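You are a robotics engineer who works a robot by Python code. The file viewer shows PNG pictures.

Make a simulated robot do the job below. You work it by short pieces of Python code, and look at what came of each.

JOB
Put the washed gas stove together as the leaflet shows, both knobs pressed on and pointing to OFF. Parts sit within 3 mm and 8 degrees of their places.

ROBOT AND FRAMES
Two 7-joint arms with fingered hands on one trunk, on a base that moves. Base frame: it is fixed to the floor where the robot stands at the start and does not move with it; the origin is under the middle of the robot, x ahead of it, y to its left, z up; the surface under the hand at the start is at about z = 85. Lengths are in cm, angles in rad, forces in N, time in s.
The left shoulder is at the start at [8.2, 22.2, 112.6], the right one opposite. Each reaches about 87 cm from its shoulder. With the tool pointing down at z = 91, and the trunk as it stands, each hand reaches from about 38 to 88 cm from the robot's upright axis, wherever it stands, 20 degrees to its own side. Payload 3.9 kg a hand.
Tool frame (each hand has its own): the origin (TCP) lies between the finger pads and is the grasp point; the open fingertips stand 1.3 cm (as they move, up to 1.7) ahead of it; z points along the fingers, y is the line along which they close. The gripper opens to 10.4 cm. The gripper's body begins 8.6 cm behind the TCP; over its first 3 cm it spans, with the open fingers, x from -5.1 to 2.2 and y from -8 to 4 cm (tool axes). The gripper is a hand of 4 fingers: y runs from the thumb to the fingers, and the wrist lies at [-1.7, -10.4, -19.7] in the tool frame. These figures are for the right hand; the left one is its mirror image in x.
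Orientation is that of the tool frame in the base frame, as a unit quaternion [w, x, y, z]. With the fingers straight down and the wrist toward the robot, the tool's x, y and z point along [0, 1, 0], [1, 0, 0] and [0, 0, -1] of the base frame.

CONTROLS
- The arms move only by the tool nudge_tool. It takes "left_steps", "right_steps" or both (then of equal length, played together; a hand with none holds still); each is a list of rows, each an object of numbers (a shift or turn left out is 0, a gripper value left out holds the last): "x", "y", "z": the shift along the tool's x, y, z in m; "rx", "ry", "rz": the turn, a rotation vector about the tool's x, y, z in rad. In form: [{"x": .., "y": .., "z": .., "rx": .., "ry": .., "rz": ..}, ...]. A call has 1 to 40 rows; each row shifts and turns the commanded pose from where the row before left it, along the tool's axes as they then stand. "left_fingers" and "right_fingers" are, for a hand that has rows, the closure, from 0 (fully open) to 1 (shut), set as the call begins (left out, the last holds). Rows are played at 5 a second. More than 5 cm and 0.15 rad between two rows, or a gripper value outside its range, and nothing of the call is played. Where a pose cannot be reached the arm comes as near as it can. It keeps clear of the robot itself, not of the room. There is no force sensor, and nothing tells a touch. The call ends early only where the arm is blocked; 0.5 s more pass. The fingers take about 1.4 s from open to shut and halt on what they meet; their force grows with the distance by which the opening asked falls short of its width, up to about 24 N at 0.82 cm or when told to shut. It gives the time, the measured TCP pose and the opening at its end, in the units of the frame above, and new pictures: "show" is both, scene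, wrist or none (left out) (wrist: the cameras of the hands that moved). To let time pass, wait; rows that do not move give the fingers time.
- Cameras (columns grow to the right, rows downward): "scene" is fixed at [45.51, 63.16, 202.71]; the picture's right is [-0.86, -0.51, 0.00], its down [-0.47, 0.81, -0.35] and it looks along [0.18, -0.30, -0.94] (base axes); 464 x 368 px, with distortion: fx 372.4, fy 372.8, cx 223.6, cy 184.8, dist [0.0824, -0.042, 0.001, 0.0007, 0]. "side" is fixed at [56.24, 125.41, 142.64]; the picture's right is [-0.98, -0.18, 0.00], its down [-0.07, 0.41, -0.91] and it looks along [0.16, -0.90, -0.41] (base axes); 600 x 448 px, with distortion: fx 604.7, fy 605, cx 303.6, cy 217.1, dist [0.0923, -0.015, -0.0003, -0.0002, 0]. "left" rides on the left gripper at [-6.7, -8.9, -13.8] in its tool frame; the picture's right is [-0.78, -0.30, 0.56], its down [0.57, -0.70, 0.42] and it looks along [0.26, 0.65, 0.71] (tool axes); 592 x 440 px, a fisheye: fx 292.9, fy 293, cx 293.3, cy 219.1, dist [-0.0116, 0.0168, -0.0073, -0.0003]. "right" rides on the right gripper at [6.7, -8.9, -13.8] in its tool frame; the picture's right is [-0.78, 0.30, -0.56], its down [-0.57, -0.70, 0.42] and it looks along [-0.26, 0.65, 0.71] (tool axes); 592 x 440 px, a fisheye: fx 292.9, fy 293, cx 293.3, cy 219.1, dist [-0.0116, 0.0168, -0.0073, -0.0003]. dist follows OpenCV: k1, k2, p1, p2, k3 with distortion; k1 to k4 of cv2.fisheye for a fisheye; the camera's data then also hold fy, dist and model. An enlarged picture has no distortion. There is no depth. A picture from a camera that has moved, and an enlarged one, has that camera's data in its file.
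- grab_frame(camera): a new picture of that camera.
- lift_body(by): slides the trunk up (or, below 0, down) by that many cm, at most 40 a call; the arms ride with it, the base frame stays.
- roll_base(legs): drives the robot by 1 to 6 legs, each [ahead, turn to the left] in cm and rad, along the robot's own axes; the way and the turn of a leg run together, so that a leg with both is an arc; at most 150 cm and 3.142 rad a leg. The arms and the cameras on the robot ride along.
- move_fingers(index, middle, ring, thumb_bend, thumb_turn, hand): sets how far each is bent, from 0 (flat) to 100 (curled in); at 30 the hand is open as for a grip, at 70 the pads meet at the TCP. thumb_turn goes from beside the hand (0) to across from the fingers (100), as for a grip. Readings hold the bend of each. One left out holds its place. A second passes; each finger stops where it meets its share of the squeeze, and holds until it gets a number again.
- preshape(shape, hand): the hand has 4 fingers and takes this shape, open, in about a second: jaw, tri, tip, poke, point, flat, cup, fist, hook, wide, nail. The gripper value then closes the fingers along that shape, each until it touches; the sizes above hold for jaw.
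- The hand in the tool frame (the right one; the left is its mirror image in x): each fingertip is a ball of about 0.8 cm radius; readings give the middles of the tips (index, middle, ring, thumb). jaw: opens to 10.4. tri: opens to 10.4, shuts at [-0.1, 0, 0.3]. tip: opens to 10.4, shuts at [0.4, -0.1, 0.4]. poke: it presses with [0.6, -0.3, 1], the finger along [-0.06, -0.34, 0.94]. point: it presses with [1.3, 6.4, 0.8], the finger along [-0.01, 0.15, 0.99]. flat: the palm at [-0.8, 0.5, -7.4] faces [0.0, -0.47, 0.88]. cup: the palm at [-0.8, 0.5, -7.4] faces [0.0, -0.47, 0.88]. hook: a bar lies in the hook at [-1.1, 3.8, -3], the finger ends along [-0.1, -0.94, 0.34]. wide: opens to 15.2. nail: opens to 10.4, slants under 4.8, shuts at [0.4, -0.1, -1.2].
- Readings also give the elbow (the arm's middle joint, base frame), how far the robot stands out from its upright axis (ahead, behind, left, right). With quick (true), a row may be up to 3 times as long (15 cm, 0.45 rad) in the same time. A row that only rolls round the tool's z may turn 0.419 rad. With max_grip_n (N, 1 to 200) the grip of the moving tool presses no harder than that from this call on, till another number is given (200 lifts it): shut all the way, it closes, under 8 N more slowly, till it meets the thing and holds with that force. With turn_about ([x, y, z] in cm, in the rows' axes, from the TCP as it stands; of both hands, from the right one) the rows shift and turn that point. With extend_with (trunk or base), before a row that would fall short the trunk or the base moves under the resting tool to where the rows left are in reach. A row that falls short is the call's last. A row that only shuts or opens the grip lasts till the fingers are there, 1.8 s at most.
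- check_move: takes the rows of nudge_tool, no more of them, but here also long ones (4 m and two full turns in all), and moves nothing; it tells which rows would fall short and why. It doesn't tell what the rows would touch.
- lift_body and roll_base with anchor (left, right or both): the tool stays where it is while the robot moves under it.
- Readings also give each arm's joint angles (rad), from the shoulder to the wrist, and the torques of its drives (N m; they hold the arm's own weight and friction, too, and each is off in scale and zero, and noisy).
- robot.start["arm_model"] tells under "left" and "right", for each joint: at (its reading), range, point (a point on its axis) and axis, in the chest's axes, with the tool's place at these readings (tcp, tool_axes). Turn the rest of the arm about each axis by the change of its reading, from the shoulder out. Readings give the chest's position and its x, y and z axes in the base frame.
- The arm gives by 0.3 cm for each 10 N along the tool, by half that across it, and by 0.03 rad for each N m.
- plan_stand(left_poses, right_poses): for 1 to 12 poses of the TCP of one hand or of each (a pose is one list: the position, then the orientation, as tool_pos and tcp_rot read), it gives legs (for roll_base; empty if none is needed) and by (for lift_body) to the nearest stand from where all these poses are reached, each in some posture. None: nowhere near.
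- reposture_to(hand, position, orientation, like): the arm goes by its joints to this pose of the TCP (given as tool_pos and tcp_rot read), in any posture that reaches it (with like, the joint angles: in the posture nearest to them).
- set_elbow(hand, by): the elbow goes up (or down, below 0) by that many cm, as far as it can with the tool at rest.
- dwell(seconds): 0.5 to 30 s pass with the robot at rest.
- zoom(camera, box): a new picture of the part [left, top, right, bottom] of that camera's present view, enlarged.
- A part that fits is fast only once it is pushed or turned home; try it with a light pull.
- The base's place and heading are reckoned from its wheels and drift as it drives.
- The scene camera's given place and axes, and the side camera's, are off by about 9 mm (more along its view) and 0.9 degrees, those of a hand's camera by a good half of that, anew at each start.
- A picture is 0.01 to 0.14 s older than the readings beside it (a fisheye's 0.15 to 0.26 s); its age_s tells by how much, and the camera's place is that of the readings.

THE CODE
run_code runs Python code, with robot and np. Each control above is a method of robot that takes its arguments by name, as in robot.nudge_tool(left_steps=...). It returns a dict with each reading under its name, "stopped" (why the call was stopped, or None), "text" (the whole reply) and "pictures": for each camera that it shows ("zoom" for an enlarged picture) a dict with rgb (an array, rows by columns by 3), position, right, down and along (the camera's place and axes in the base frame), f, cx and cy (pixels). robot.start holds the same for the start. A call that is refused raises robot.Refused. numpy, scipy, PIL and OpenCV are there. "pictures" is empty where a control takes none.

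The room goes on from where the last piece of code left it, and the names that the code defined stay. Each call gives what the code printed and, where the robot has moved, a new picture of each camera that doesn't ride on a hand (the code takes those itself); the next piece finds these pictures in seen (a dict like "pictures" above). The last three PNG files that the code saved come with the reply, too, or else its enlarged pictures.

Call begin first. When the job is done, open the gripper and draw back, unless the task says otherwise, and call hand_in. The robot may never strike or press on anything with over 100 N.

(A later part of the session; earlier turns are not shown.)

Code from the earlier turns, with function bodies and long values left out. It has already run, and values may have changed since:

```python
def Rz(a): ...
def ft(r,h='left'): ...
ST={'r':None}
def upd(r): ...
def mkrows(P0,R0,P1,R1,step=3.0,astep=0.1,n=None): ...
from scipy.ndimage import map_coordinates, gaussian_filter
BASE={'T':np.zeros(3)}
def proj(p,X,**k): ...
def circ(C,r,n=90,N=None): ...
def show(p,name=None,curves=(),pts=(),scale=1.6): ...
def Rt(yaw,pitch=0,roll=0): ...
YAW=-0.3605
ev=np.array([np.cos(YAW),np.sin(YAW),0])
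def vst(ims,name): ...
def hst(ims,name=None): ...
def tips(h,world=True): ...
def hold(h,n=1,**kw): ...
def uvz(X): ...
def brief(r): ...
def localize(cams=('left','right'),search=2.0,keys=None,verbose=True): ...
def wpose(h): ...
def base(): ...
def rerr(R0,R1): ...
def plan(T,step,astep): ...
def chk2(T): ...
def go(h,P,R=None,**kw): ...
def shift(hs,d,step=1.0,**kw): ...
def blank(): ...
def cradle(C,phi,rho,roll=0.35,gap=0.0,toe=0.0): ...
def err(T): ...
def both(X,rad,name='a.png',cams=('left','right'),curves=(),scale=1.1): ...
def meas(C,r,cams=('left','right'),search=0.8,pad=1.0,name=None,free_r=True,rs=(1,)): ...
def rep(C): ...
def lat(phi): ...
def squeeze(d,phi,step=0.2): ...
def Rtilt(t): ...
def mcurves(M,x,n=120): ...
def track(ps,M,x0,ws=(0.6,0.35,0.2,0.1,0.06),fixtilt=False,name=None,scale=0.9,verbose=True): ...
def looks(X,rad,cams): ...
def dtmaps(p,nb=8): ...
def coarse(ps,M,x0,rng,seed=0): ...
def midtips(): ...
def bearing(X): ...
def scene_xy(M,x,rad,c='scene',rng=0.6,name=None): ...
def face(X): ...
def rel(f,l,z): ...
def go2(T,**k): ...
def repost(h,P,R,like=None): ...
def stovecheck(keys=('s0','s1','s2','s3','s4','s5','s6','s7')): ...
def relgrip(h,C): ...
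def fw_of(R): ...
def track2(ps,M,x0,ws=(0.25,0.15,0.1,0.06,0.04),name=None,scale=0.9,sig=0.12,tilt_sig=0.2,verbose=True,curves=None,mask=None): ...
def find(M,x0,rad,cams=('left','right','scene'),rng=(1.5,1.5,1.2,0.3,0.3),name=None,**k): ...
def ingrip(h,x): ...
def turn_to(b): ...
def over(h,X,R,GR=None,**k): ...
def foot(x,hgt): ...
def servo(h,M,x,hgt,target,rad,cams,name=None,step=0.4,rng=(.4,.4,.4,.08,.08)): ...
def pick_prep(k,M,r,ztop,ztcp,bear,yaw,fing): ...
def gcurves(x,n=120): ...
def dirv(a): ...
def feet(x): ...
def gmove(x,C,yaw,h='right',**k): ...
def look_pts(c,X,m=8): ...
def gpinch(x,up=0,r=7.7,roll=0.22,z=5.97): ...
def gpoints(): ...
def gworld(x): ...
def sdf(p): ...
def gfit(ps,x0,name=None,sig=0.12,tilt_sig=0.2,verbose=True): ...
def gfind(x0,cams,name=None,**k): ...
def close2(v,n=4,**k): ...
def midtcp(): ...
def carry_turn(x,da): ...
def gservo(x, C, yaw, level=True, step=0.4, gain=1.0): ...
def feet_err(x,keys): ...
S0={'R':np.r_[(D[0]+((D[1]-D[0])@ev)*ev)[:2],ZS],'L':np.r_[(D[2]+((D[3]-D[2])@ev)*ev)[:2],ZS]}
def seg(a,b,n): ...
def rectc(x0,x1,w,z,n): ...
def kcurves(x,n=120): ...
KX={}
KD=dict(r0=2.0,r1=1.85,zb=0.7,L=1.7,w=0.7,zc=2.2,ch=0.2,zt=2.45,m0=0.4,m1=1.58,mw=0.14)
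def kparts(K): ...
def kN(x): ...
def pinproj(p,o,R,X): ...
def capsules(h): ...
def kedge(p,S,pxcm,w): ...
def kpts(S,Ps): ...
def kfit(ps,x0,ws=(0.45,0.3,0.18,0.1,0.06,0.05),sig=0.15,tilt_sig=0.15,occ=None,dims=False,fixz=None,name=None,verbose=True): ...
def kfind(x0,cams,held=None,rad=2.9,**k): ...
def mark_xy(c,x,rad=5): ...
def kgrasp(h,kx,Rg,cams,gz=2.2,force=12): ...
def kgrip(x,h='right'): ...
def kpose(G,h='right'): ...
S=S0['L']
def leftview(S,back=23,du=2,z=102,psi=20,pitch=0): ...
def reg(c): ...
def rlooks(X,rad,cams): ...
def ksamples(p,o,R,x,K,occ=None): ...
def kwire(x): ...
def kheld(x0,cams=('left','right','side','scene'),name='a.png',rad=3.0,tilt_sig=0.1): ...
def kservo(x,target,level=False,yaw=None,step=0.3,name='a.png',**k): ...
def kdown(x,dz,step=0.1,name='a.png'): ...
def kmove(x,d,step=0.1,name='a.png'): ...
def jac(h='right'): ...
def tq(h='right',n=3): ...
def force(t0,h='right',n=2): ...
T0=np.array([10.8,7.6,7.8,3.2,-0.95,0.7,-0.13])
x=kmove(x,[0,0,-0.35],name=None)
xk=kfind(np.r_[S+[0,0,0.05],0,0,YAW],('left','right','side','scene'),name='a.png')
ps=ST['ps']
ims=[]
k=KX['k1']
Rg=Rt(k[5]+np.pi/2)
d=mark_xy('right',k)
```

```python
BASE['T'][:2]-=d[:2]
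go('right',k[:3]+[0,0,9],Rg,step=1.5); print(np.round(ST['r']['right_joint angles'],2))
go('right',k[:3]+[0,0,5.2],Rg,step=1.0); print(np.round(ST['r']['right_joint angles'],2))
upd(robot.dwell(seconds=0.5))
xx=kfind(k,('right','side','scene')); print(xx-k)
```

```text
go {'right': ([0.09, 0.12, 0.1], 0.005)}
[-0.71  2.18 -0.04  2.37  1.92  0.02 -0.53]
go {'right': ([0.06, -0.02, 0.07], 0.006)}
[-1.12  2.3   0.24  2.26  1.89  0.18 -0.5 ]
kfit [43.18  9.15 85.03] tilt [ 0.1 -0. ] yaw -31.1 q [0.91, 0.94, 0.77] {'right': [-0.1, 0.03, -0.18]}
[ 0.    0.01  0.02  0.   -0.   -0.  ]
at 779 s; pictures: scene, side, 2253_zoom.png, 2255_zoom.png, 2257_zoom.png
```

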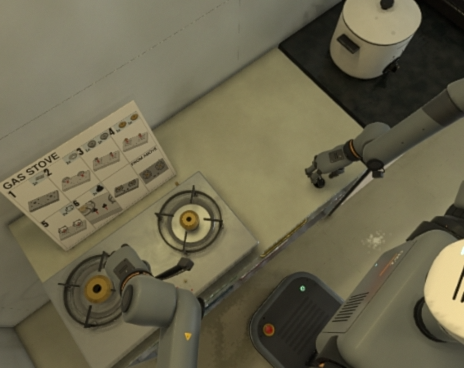

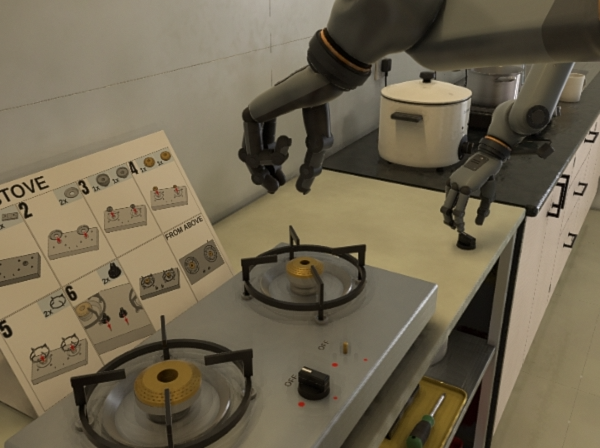

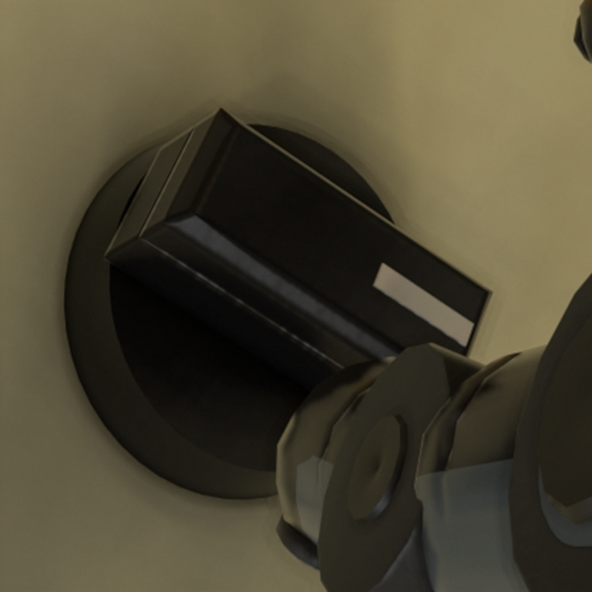

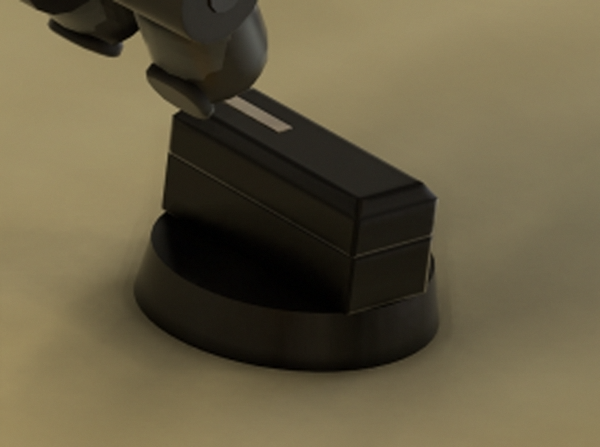

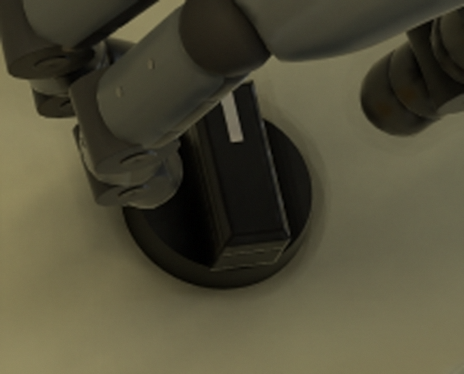

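```python
P,R=wpose('right')
rows=mkrows(P,R,P+[0,0,-3.3],R,0.6,0.05)
print(robot.check_move(right_steps=rows)['text'][:600])
print(ST['r']['right_elbow'], ST['r']['chest position'], ST['r']['trunk travel left (down, up)'])
```

```text
right hand would fall short: row 4, 5, 6 (row 4: joint 1, 2 at its end (1 is at the shoulder); short by 0.6 cm and 0.0 rad; another posture of the arm reaches the last pose; with extend_with the robot looks for a place from which the rows are in reach)
right fingertips at the last pose, as now bent (base frame): [[45.6, 12.0, 86.6], [46.9, 10.5, 86.6], [45.6, 6.8, 92.4], [42.0, 7.7, 86.7]]
[23.58, -2.63, 142.2] [13.73, 45.53, 130.59] [-75.8, 18.2]
at 779 s; pictures: scene, side
```

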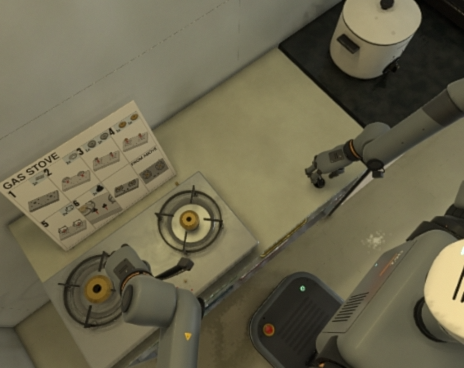

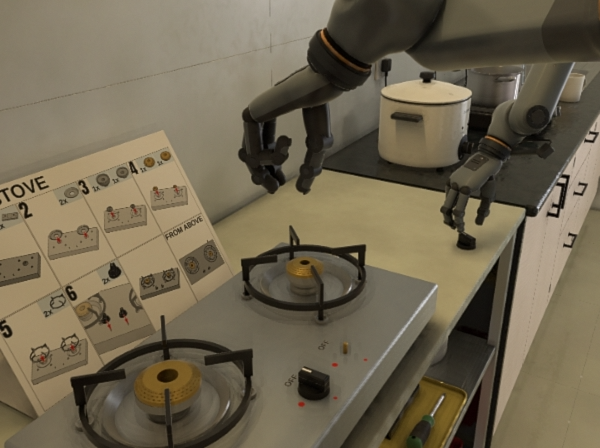

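```python
go('right',k[:3]+[0,0,14],Rg,step=1.5); print(np.round(ST['r']['right_joint angles'],2),ST['r']['right_elbow'])
r=upd(robot.set_elbow(hand='right',by=-15)); print(r['stopped'],np.round(ST['r']['right_joint angles'],2),ST['r']['right_elbow'])
P,R=wpose('right')
rows=mkrows(P,R,P+[0,0,-12.3],R,1.0,0.05)
print(robot.check_move(right_steps=rows)['text'][:600])
```

```text
go {'right': ([-0.11, -0.03, -0.04], 0.007)}
[ 0.06  2.17 -0.62  2.47  2.24 -0.18 -0.79] [14.9, -2.71, 145.44]
None [ 0.35  2.12 -0.94  2.5   2.   -0.22 -0.62] [13.07, -3.35, 143.89]
every row is in reach
right fingertips at the last pose, as now bent (base frame): [[45.5, 12.0, 86.4], [46.8, 10.5, 86.4], [45.5, 6.8, 92.2], [42.0, 7.7, 86.5]]
at 782 s; pictures: scene, side
```

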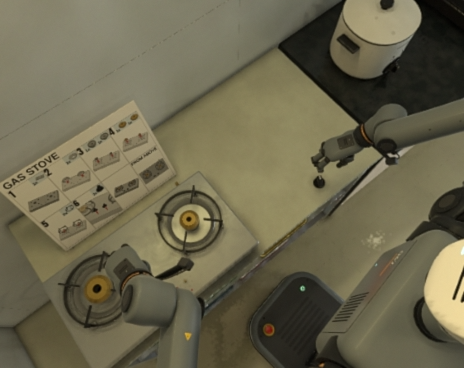

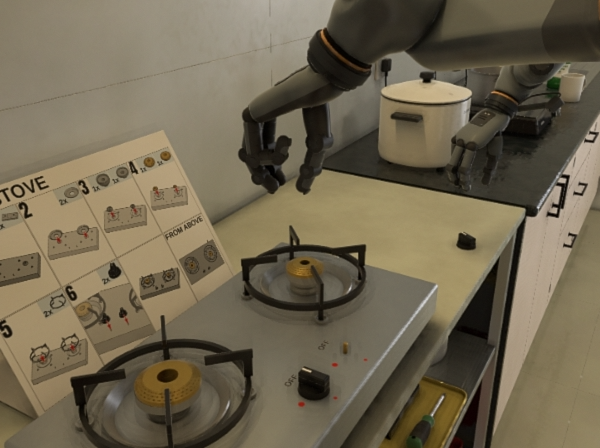

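```python
go('right',k[:3]+[0,0,9],Rg,step=1.0); print(np.round(ST['r']['right_joint angles'],2))
go('right',k[:3]+[0,0,5.2],Rg,step=1.0); print(np.round(ST['r']['right_joint angles'],2),ST['r']['right_elbow'])
P,R=wpose('right')
rows=mkrows(P,R,P+[0,0,-3.3],R,0.6,0.05)
print(robot.check_move(right_steps=rows)['text'][:300])
```

```text
go {'right': ([-0.01, -0.05, -0.13], 0.002)}
[ 0.14  1.95 -0.92  2.42  1.44 -0.15 -0.26]
go {'right': ([-0.04, 0.14, 0.17], 0.007)}
[ 0.06  1.82 -0.93  2.34  1.16 -0.14 -0.09] [14.1, -5.76, 135.38]
every row is in reach
right fingertips at the last pose, as now bent (base frame): [[45.6, 12.1, 86.6], [46.9, 10.6, 86.6], [45.6, 7.0, 92.4], [42.0, 7.9, 86.7]]
at 786 s; pictures: scene, side
```

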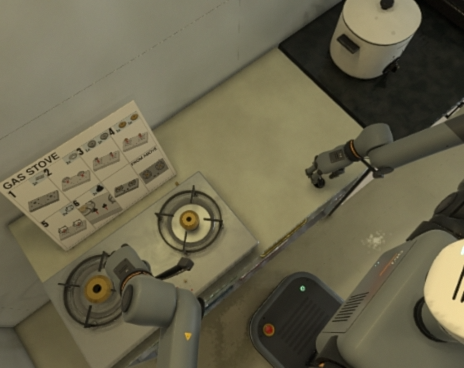

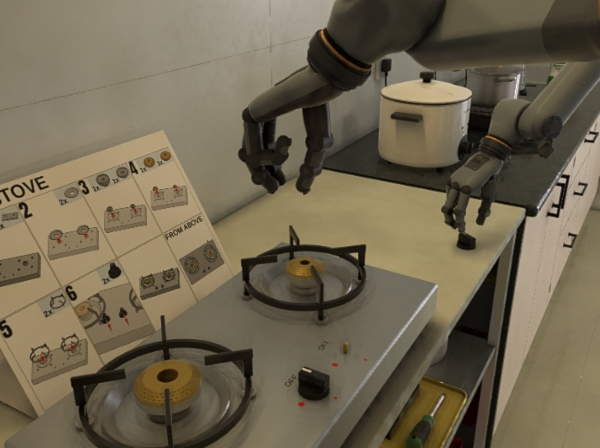

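```python
x=kgrasp('right',k,Rg,('right','side'),force=20)
KG=kgrip(x); print(KG, np.round(ST['r']['right_joint angles'],2))
ims=[]
for p in ST['ps']:
    q=dict(p); q['rgb']=(255*(p['rgb']/255.)**0.6).astype(np.uint8); ims.append(show(q,curves=[kwire(x)+ST['nu'].get(p['cam'],0)],scale=1.1))
vst([hst(ims)],'a.png')
```

```text
go {'right': ([-0.11, -0.02, -0.09], 0.007)}
kfit [43.15  9.1  85.  ] tilt [ 0.3 -0. ] yaw -31.0 q [0.9, 0.85] {'right': [-0.14, -0.02, -0.09]}
go {'right': ([-0.05, 0.04, -0.06], 0.005)}
kfit [43.13  8.96 84.9 ] tilt [0.8 0.2] yaw -4.1 q [0.72, 1.0] {'right': [-0.22, 0.09, -0.11]}
in tool [-0.14 -0.09  2.25]
([[0.79, 1.29, 0.45], [-1.14, 1.59, 0.43], [-3.03, -0.7, -6.25], [0.04, -1.8, 0.32]], [65.0, 63.0, 100.0, 64.0, 100.0], 1.21)
kfit [42.67  8.78 84.95] tilt [0.8 0.4] yaw 374.2 q [0.78, 0.97] {'right': [-0.04, -0.01, 0.04]}
in tool (array([ 0.02, -0.4 ,  2.05]), array([-0.01, -0.  , -1.  ]))
kfit [42.69  8.85 86.38] tilt [0.3 0.4] yaw 387.5 q [0.85, 1.0] {'right': [-0.07, 0.02, -0.01]}
in tool (array([-0.11, -0.37,  1.99]), array([-0.01,  0.  , -1.  ])) ([[0.79, 1.29, 0.45], [-1.14, 1.59, 0.43], [-2.97, -0.49, -6.37], [0.04, -1.8, 0.32]], [65.0, 63.0, 100.0, 64.0, 100.0], 1.21)
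(array([-0.11, -0.37,  1.99]), array([[-0.52,  0.85, -0.01],
       [ 0.85,  0.52,  0.  ],
       [ 0.01, -0.  , -1.  ]])) [ 0.04  1.75 -0.94  2.29  1.1  -0.15 -0.09]
at 793 s; pictures: scene, side, a.png
```

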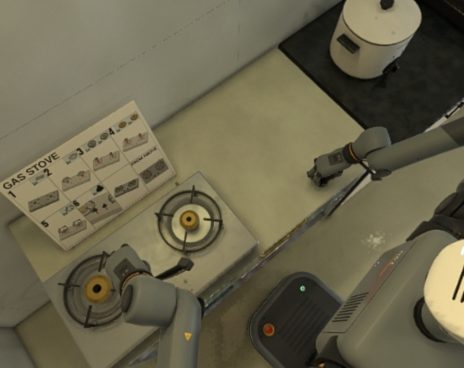

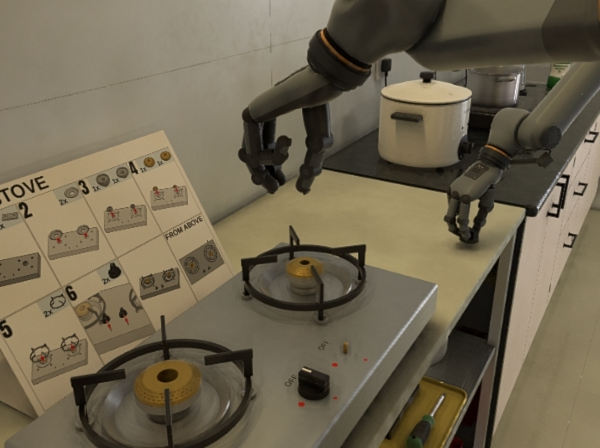

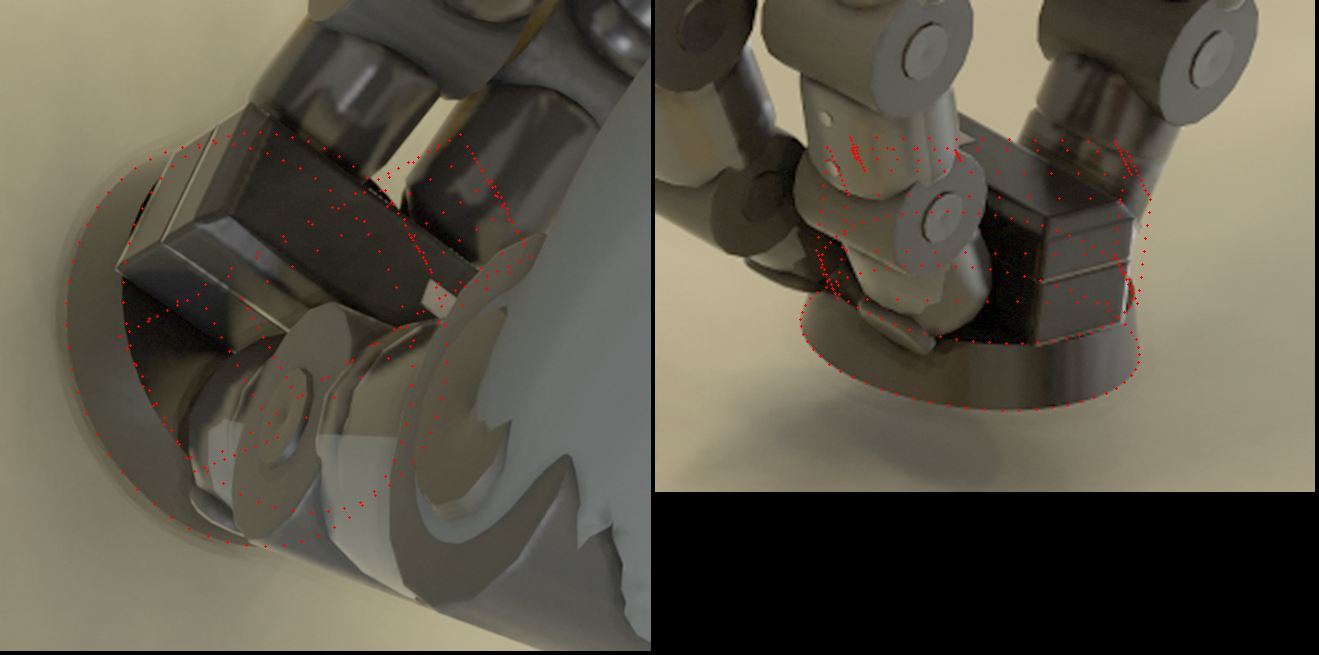

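```python
shift('right',[0,0,-1.0],step=0.4); shift('right',[0,0,-0.42],step=0.15)
hold('right',5,right_fingers=0.66); print(ft(ST['r'],'right'))
shift('right',[0,0,3.5],step=0.6); upd(robot.dwell(seconds=0.5))
x0=np.r_[42.69,8.85,85,0,0,k[5]]
print(mark_xy('right',x0),mark_xy('side',x0))
k=kfind(x0,('right','side')); print(k,ST['nu'])
ims=[]
for p in ST['ps']:
    q=dict(p); q['rgb']=(255*(p['rgb']/255.)**0.6).astype(np.uint8); ims.append(show(q,curves=[kwire(k)+ST['nu'].get(p['cam'],0)],scale=1.1))
vst([hst(ims)],'a.png')
```

```text
([[0.97, 2.54, 0.37], [-1.13, 2.5, 0.45], [-2.93, -0.75, -5.43], [-0.02, -2.57, 0.34]], [57.0, 56.0, 95.0, 56.0, 100.0], 3.58)
[-0.07  0.28  0.  ] [ 0.09 -0.14  0.  ]
kfit [42.76  9.11 85.02] tilt [ 0.2 -0.1] yaw -33.8 q [0.76, 0.97] {'right': [0.04, -0.16, -0.01]}
[42.76  9.11 85.02  0.   -0.   -0.95] {'right': array([ 0.04, -0.16, -0.01]), 'side': array([-0.,  0.,  0.])}
at 799 s; pictures: scene, side, a.png
```

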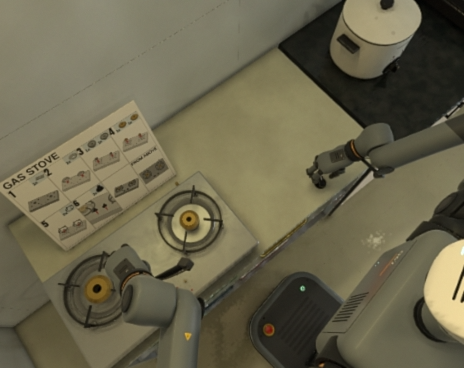

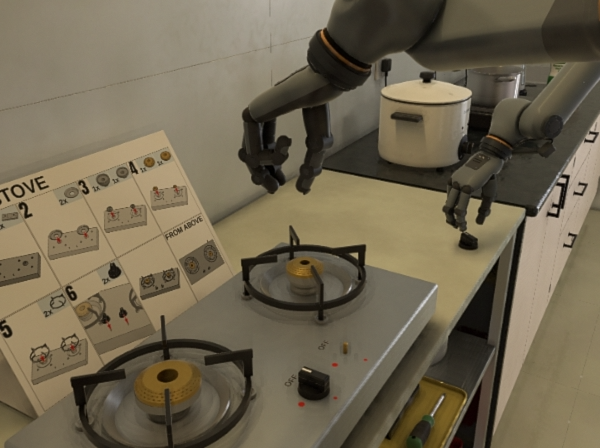

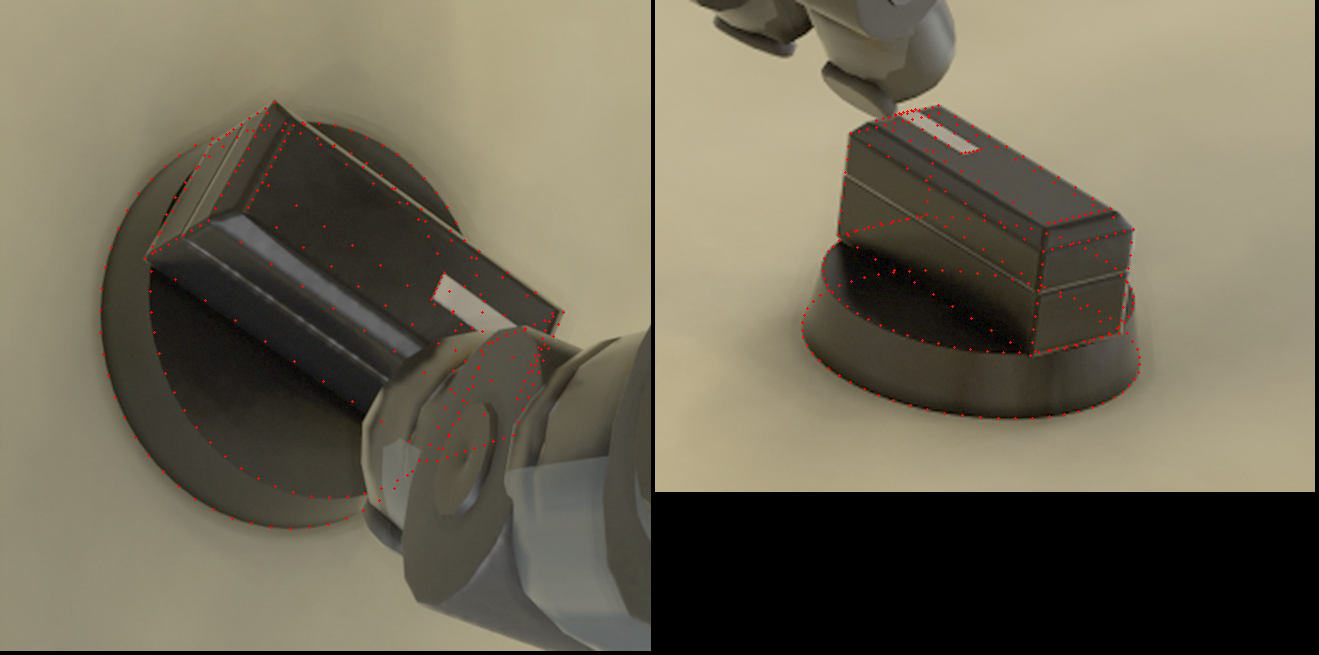

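```python
def kfy(x0,cams,held='right',yaw=None):
    y=kfind(x0,cams,held=held); y[5]=x0[5] if yaw is None else yaw; return y
def kshow(x,name='a.png'):
    ims=[]
    for p in ST['ps']:
        q=dict(p); q['rgb']=(255*(p['rgb']/255.)**0.6).astype(np.uint8); ims.append(show(q,curves=[kwire(x)+ST['nu'].get(p['cam'],0)],scale=1.1))
    vst([hst(ims[:2]),hst(ims[2:])] if len(ims)>2 else [hst(ims)],name)
Rg=Rt(k[5]+np.pi/2-0.03); g0=np.array([-0.1,0,2.35])
go('right',k[:3]+ST['nu']['right']-Rg@g0,Rg,step=0.5,tol=0.1); upd(robot.dwell(seconds=0.5))
x=kfy(k,('right','side')); print(ingrip('right',x), wpose('right')[0]); kshow(x)
```

```text
go {'right': ([0.01, -0.14, 0.09], 0.006)}
kfit [42.75  9.06 84.98] tilt [0.6 0.2] yaw -41.9 q [0.83, 0.97] {'right': [0.03, -0.02, 0.05]}
(array([0.09, 0.12, 2.4 ]), array([-0.01, -0.01, -1.  ])) [42.73  8.89 87.43]
at 802 s; pictures: scene, side, a.png
```

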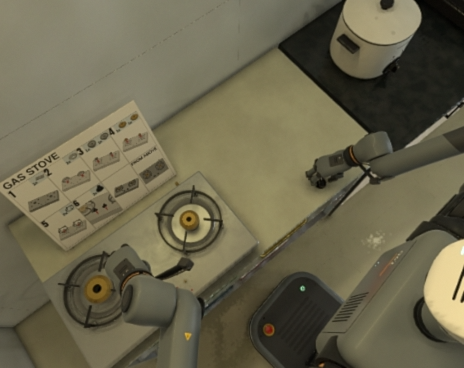

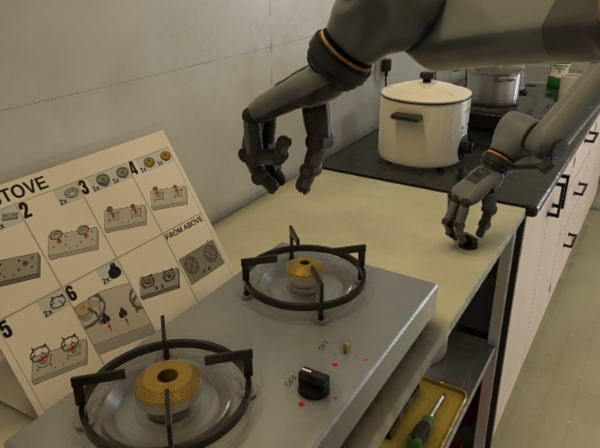

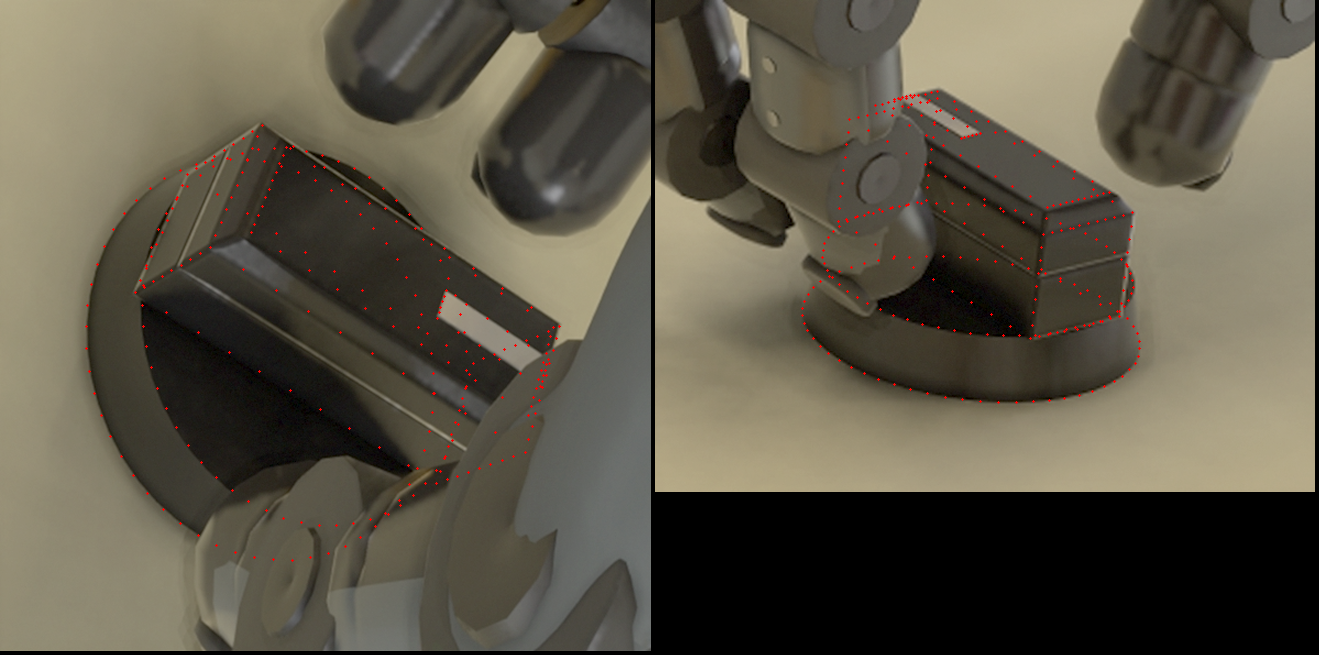

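```python
g=ingrip('right',x)[0]; P,R=wpose('right'); shift('right',R@(g-np.array([-0.08,0,2.35])),step=0.2); upd(robot.dwell(seconds=0.5))
x=kfy(x,('right','side')); print(ingrip('right',x), wpose('right')[0])
hold('right',6,right_fingers=1.0,max_grip_n=20); print(ft(ST['r'],'right'))
shift('right',[0,0,1.5],step=0.4); upd(robot.dwell(seconds=0.5))
x=kfy(x+[0,0,1.5,0,0,0],('right','side')); print(ingrip('right',x), wpose('right')[0],ft(ST['r'],'right')); kshow(x)
```

```text
kfit [42.76  9.21 85.04] tilt [0.9 0.2] yaw -37.1 q [0.79, 0.95] {'right': [-0.07, 0.02, -0.0]}
(array([-0.03,  0.05,  2.36]), array([-0.01, -0.01, -1.  ])) [42.64  9.21 87.4 ]
([[0.78, 1.0, 0.48], [-1.17, 0.86, 0.39], [-3.03, -0.43, -6.28], [0.01, -1.49, 0.19]], [69.0, 69.0, 100.0, 64.0, 100.0], 0.79)
kfit [42.57  8.91 86.46] tilt [0.  2.5] yaw -26.1 q [0.95, 1.0] {'right': [-0.1, 0.02, 0.0]}
(array([ 0.01, -0.5 ,  2.35]), array([-0.02,  0.03, -1.  ])) [42.89  9.18 88.81] ([[0.78, 1.0, 0.48], [-1.17, 0.86, 0.39], [-2.97, -0.5, -6.36], [0.01, -1.49, 0.19]], [69.0, 69.0, 100.0, 64.0, 100.0], 0.79)
at 807 s; pictures: scene, side, a.png
```

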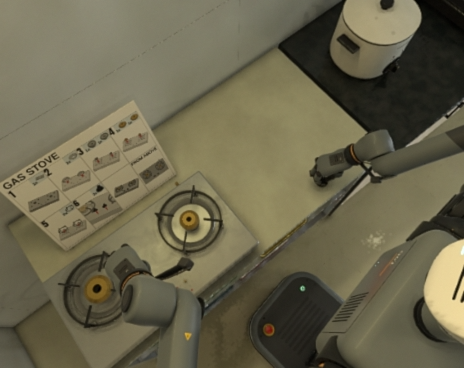

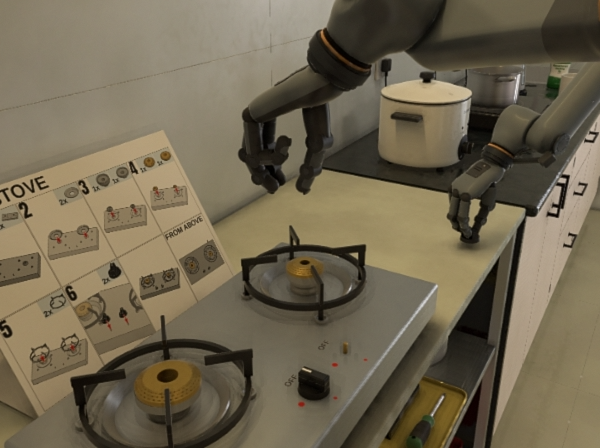

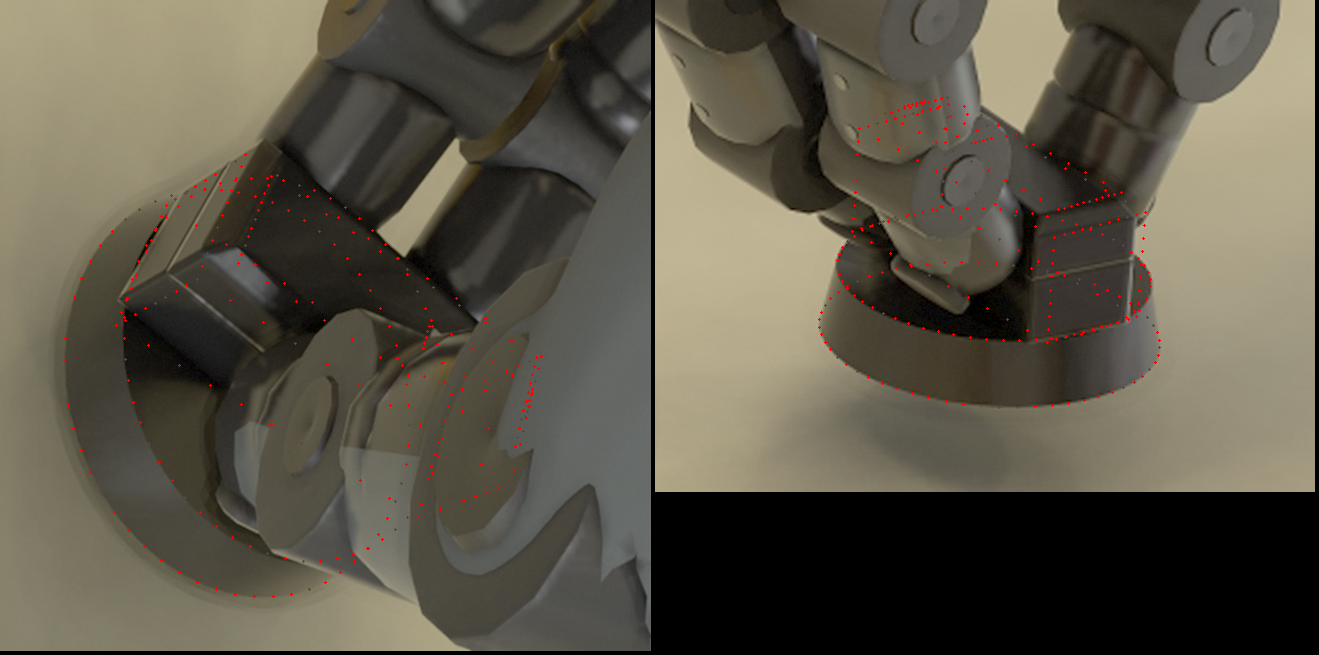

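```python
def kyaw(x,ps=None,span=12):
    ps=ps or ST['ps']; a,b,m=kparts(KD); L=[]
    # rear end of the bar (x<0): upright edges, lower and upper cross edges, and the rear third of the long upper edges
    idx=[i for i in range(4) if b[i][0]<0]
    for i in idx:
        L.append((b[i],b[4+i])); q=b[4+i].copy(); q[0]+=0.9; L.append((b[4+i],q))
    L.append((b[idx[0]],b[idx[1]]))
    G=[]
    for p in ps:
        I=gaussian_filter(np.log(p['rgb'].astype(float).mean(2)+4),1.0); G.append(np.gradient(I))
    ys=np.radians(np.arange(-span,span+.1,0.5)); sc=np.zeros((len(ys),len(ps)))
    for j,dy in enumerate(ys):
        y=x.copy(); y[5]+=dy; N=kN(y)
        for c,(p,(gy,gx)) in enumerate(zip(ps,G)):
            for A,B in L:
                u=proj(p,np.linspace(A,B,14)[1:-1]@N.T+y[:3]+ST['nu'].get(p['cam'],0)); t=u[-1]-u[0]; n=np.array([-t[1],t[0]])/np.linalg.norm(t)
                g=map_coordinates(gx,u.T[::-1],order=1)*n[0]+map_coordinates(gy,u.T[::-1],order=1)*n[1]
                sc[j,c]+=np.sqrt(np.abs(g)).mean()
    s=gaussian_filter(sc.sum(1),1.0); print('yaw scan',[np.degrees(ys[i]).round(1) for i in sc.argmax(0)],'all',np.degrees(ys[s.argmax()]))
    y=x.copy(); y[5]+=ys[s.argmax()]; return y
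x=kyaw(x); kshow(x); KG=kgrip(x); print(KG)
```

```text
yaw scan [np.float64(-8.5), np.float64(-7.5)] all -8.0
(array([ 0.01, -0.5 ,  2.35]), array([[-0.99, -0.11, -0.02],
       [-0.11,  0.99,  0.03],
       [ 0.02,  0.04, -1.  ]]))
at 807 s; pictures: a.png
```

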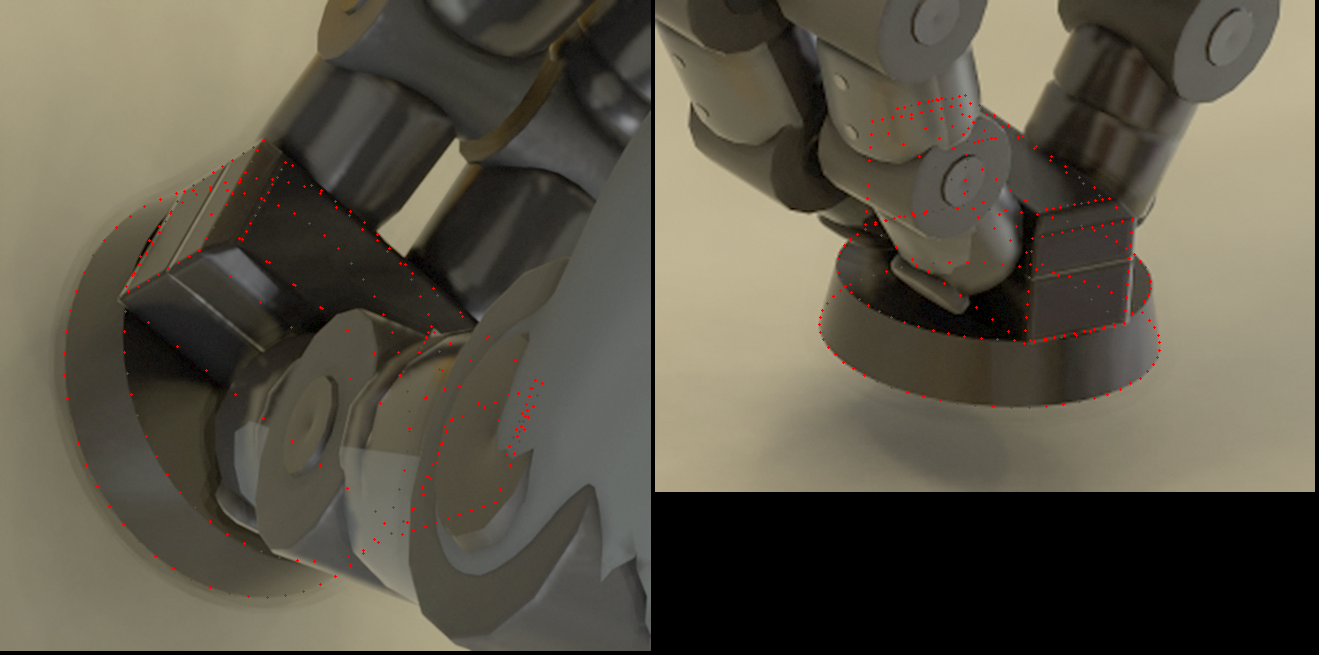

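```python
shift('right',[0,0,4],step=1.0); print(np.round(ST['r']['right_joint angles'],2))
go('right',rel(48,-20,107),Rt(base()[1]+0.55),step=2); print(np.round(ST['r']['right_joint angles'],2),ft(ST['r'],'right'),ST['r']['right_elbow'])
```

```text
[-0.32  1.91 -0.61  2.35  0.66 -0.05  0.46]
go {'right': ([0.14, -0.12, 0.08], 0.005)}
[ 0.33  1.5  -0.52  2.42  1.05 -0.9   0.56] ([[0.78, 1.0, 0.48], [-1.17, 0.86, 0.39], [-2.97, -0.5, -6.36], [0.01, -1.49, 0.19]], [69.0, 69.0, 100.0, 64.0, 100.0], 0.79) [18.87, -6.68, 128.37]
at 812 s; pictures: scene, side
```

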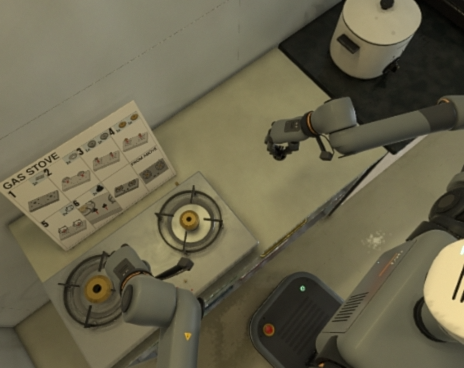

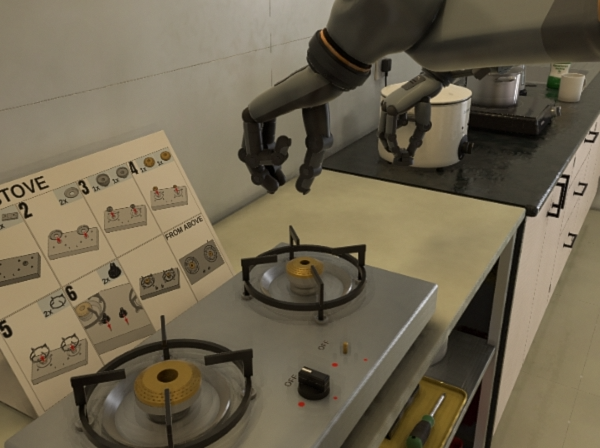

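```python
turn_to(np.radians(60))
S=np.array(S0['R']); Rp=Rz(YAW)@KG[1].T
go('right',S+[0,0,10]-Rp@KG[0],Rp); print(np.round(ST['r']['right_joint angles'],2),ft(ST['r'],'right'),ST['r']['right_elbow'])
localize(search=1.5); print(BASE['T'],uvz(base()[0]))
```

```text
['robot x, y, heading: [13.47, 45.48, 0.746]'] [[48.15 -3.2   0.  ]]
go {'right': ([-0.07, -0.08, -0.04], 0.006)}
[ 0.13  1.64 -0.46  2.48  1.   -0.7   0.52] ([[0.81, 1.01, 0.31], [-1.07, 0.8, 0.38], [-2.97, -0.5, -6.36], [0.01, -1.49, 0.19]], [69.0, 69.0, 100.0, 64.0, 100.0], 0.78) [56.55, 15.84, 131.6]
T [-1.3383, 1.3624, -0.0407] shift [0.01 0.01] n 4 med err 0.008
[('r', 'd3', -0.0, -0.0), ('r', 'd2', -0.0, 0.01), ('r', 'd1', 0.01, -0.01), ('r', 'd0', -0.01, -0.01)]
[-1.34  1.36 -0.04] [[48.21 -3.24  0.  ]]
at 817 s; pictures: scene, side, 2349_zoom.png
```

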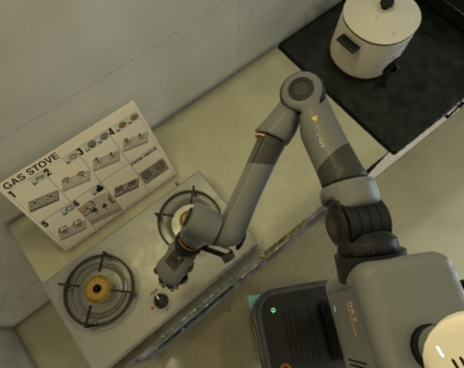

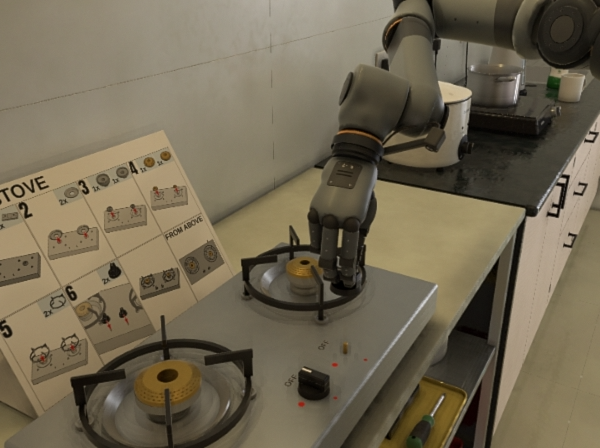

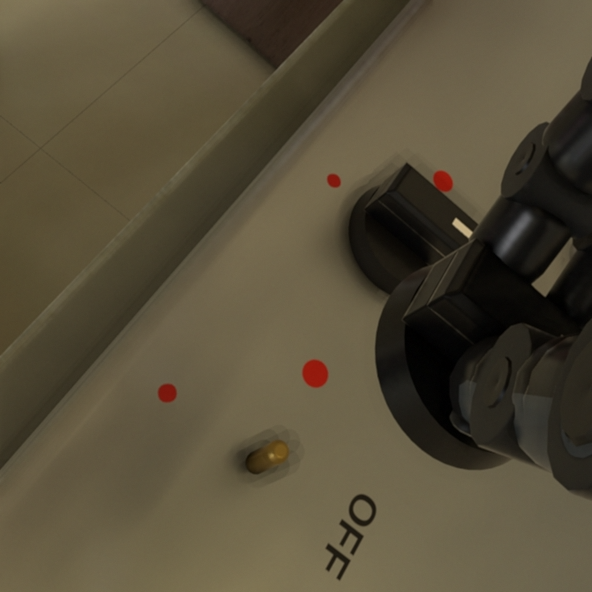

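```python
go('right',S+[0,0,3.4]-Rp@KG[0],Rp,step=1.0); print(np.round(ST['r']['right_joint angles'],2))
Pl,Rl=leftview(S,24,7,103,2,-8); print(uvz(Pl), ft(ST['r'],'left'))
go('left',Pl+[0,0,20]-4*ev,Rl)
print(uvz(tips('left')))
go('left',Pl+[0,0,8]-1*ev,Rl,step=2)
print(uvz(tips('left')))
```

```text
go {'right': ([-0.07, -0.09, -0.03], 0.005)}
[ 0.09  1.45 -0.6   2.38  0.77 -0.69  0.5 ]
[[91.71 24.19 90.53]] ([[-0.78, 1.46, 0.44], [1.13, 1.59, 0.38], [3.07, -0.71, -5.39], [0.01, -1.66, 0.29]], [65.0, 64.0, 95.0, 63.0, 100.0], 1.72)
go {'left': ([-0.05, 0.16, -0.04], 0.003)}
[[ 91.11  21.63 110.26]
 [ 93.03  21.68 110.34]
 [ 94.85  18.52 115.73]
 [ 91.79  18.49 109.97]]
go {'left': ([-0.01, -0.12, 0.01], 0.003)}
[[ 90.87  24.77  98.31]
 [ 92.78  24.82  98.39]
 [ 94.61  21.65 103.78]
 [ 91.55  21.63  98.02]]
at 825 s; pictures: scene, side
```

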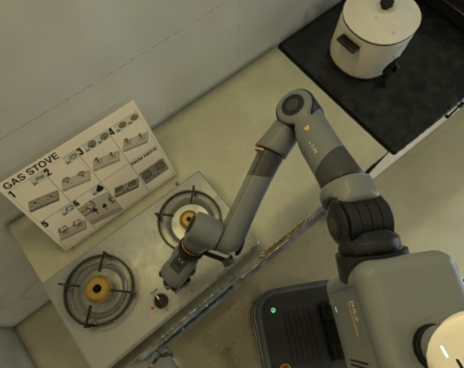

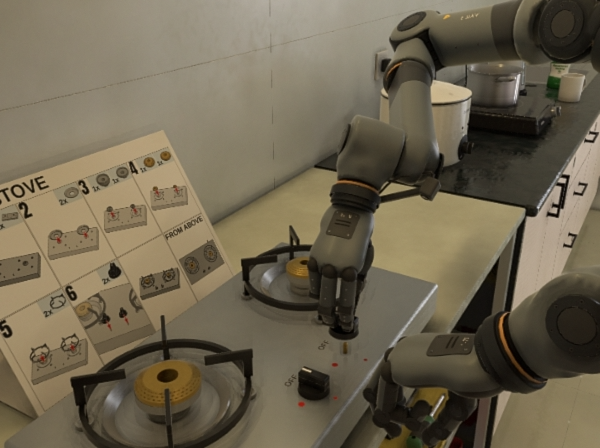

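```python
go('left',Pl,Rl,step=2); upd(robot.dwell(seconds=0.5))
x=kheld(kpose(KG)); x=kyaw(x); print(x[:3]-S,np.degrees(x[3:5]),np.degrees(x[5]-YAW)); kshow(x)
```

```text
go {'left': ([-0.02, 0.12, -0.09], 0.003)}
   reg left [ 0.08 -0.01  0.09] 4   reg right [ 0.18 -0.06  0.06] 2
kfit [63.07 59.13 95.95] tilt [0.  0.5] yaw -3.8 q [1.0, 0.92, 1.0, 0.62] {'left': [0.0, 0.0, 0.01], 'right': [0.01, -0.01, 0.0]}
yaw scan [np.float64(1.5), np.float64(-1.0), np.float64(1.5), np.float64(2.5)] all 2.0
[0.26 0.03 3.4 ] [0.05 0.47] 2.2616468664250786
at 828 s; pictures: scene, side, a.png
```

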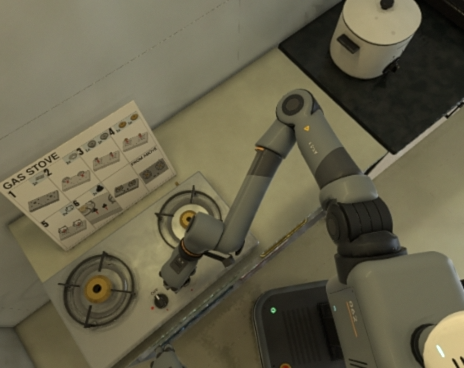

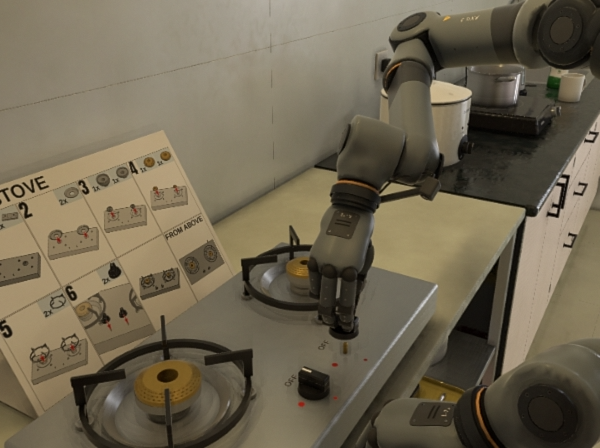

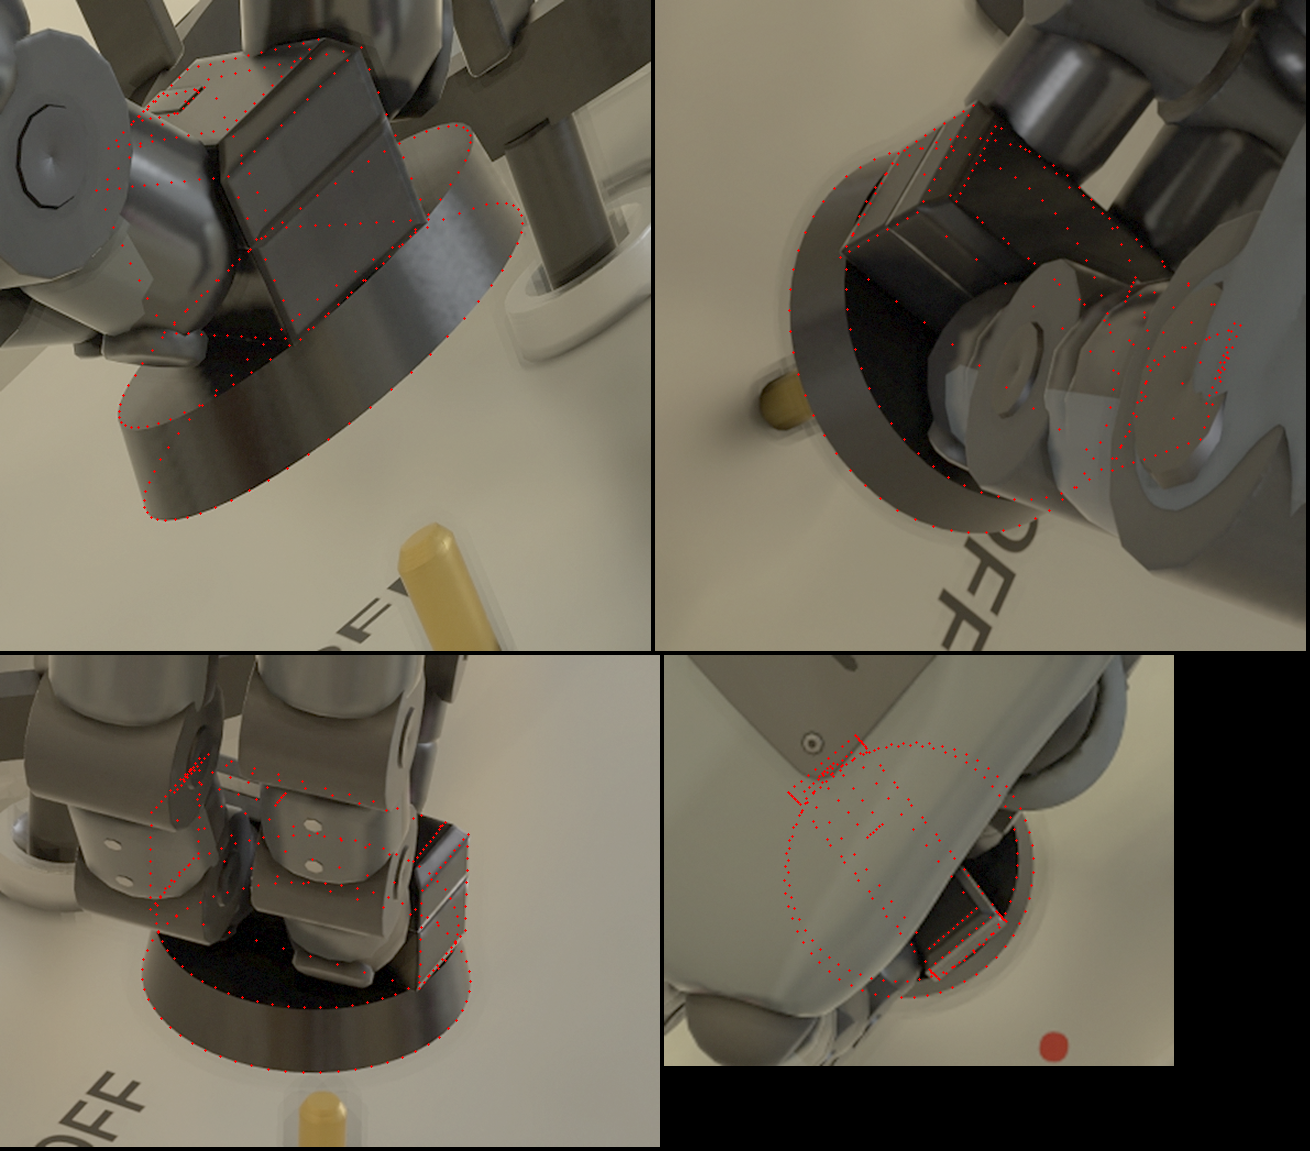

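```python
x=kservo(x,S+[0,0,2.0],level=True,yaw=YAW+0.005,name=None); x=kyaw(x); print(np.degrees(x[5]-YAW))
ims=[]
for p in ST['ps']:
    q=dict(p); q['rgb']=(255*(p['rgb']/255.)**0.6).astype(np.uint8); ims.append(show(q,curves=[kwire(x),np.r_[circ(S,0.29,14),circ(S+[0,0,1.4],0.29,14)]],scale=1.1))
vst([hst(ims[:2]),hst(ims[2:])],'a.png')
```

```text
reg left [ 0.09 -0.01  0.08] 4   reg right [ 0.07 -0.03  0.05] 2
kfit [62.65 59.25 94.55] tilt [ 0.4 -0.3] yaw 10.1 q [1.0, 0.95, 1.0, 0.51] {'left': [0.0, -0.0, 0.01], 'right': [0.0, -0.01, -0.0]}
  knob-spindle [-0.17  0.14  2.  ] tcp [62.3  59.48 97.01] tq [ 8.   8.2  6.7  3.9 -0.8  0.7 -0.1]
yaw scan [np.float64(-1.0), np.float64(-3.0), np.float64(-0.5), np.float64(0.0)] all -0.5
-0.21352110243458883
at 830 s; pictures: scene, side, a.png
```

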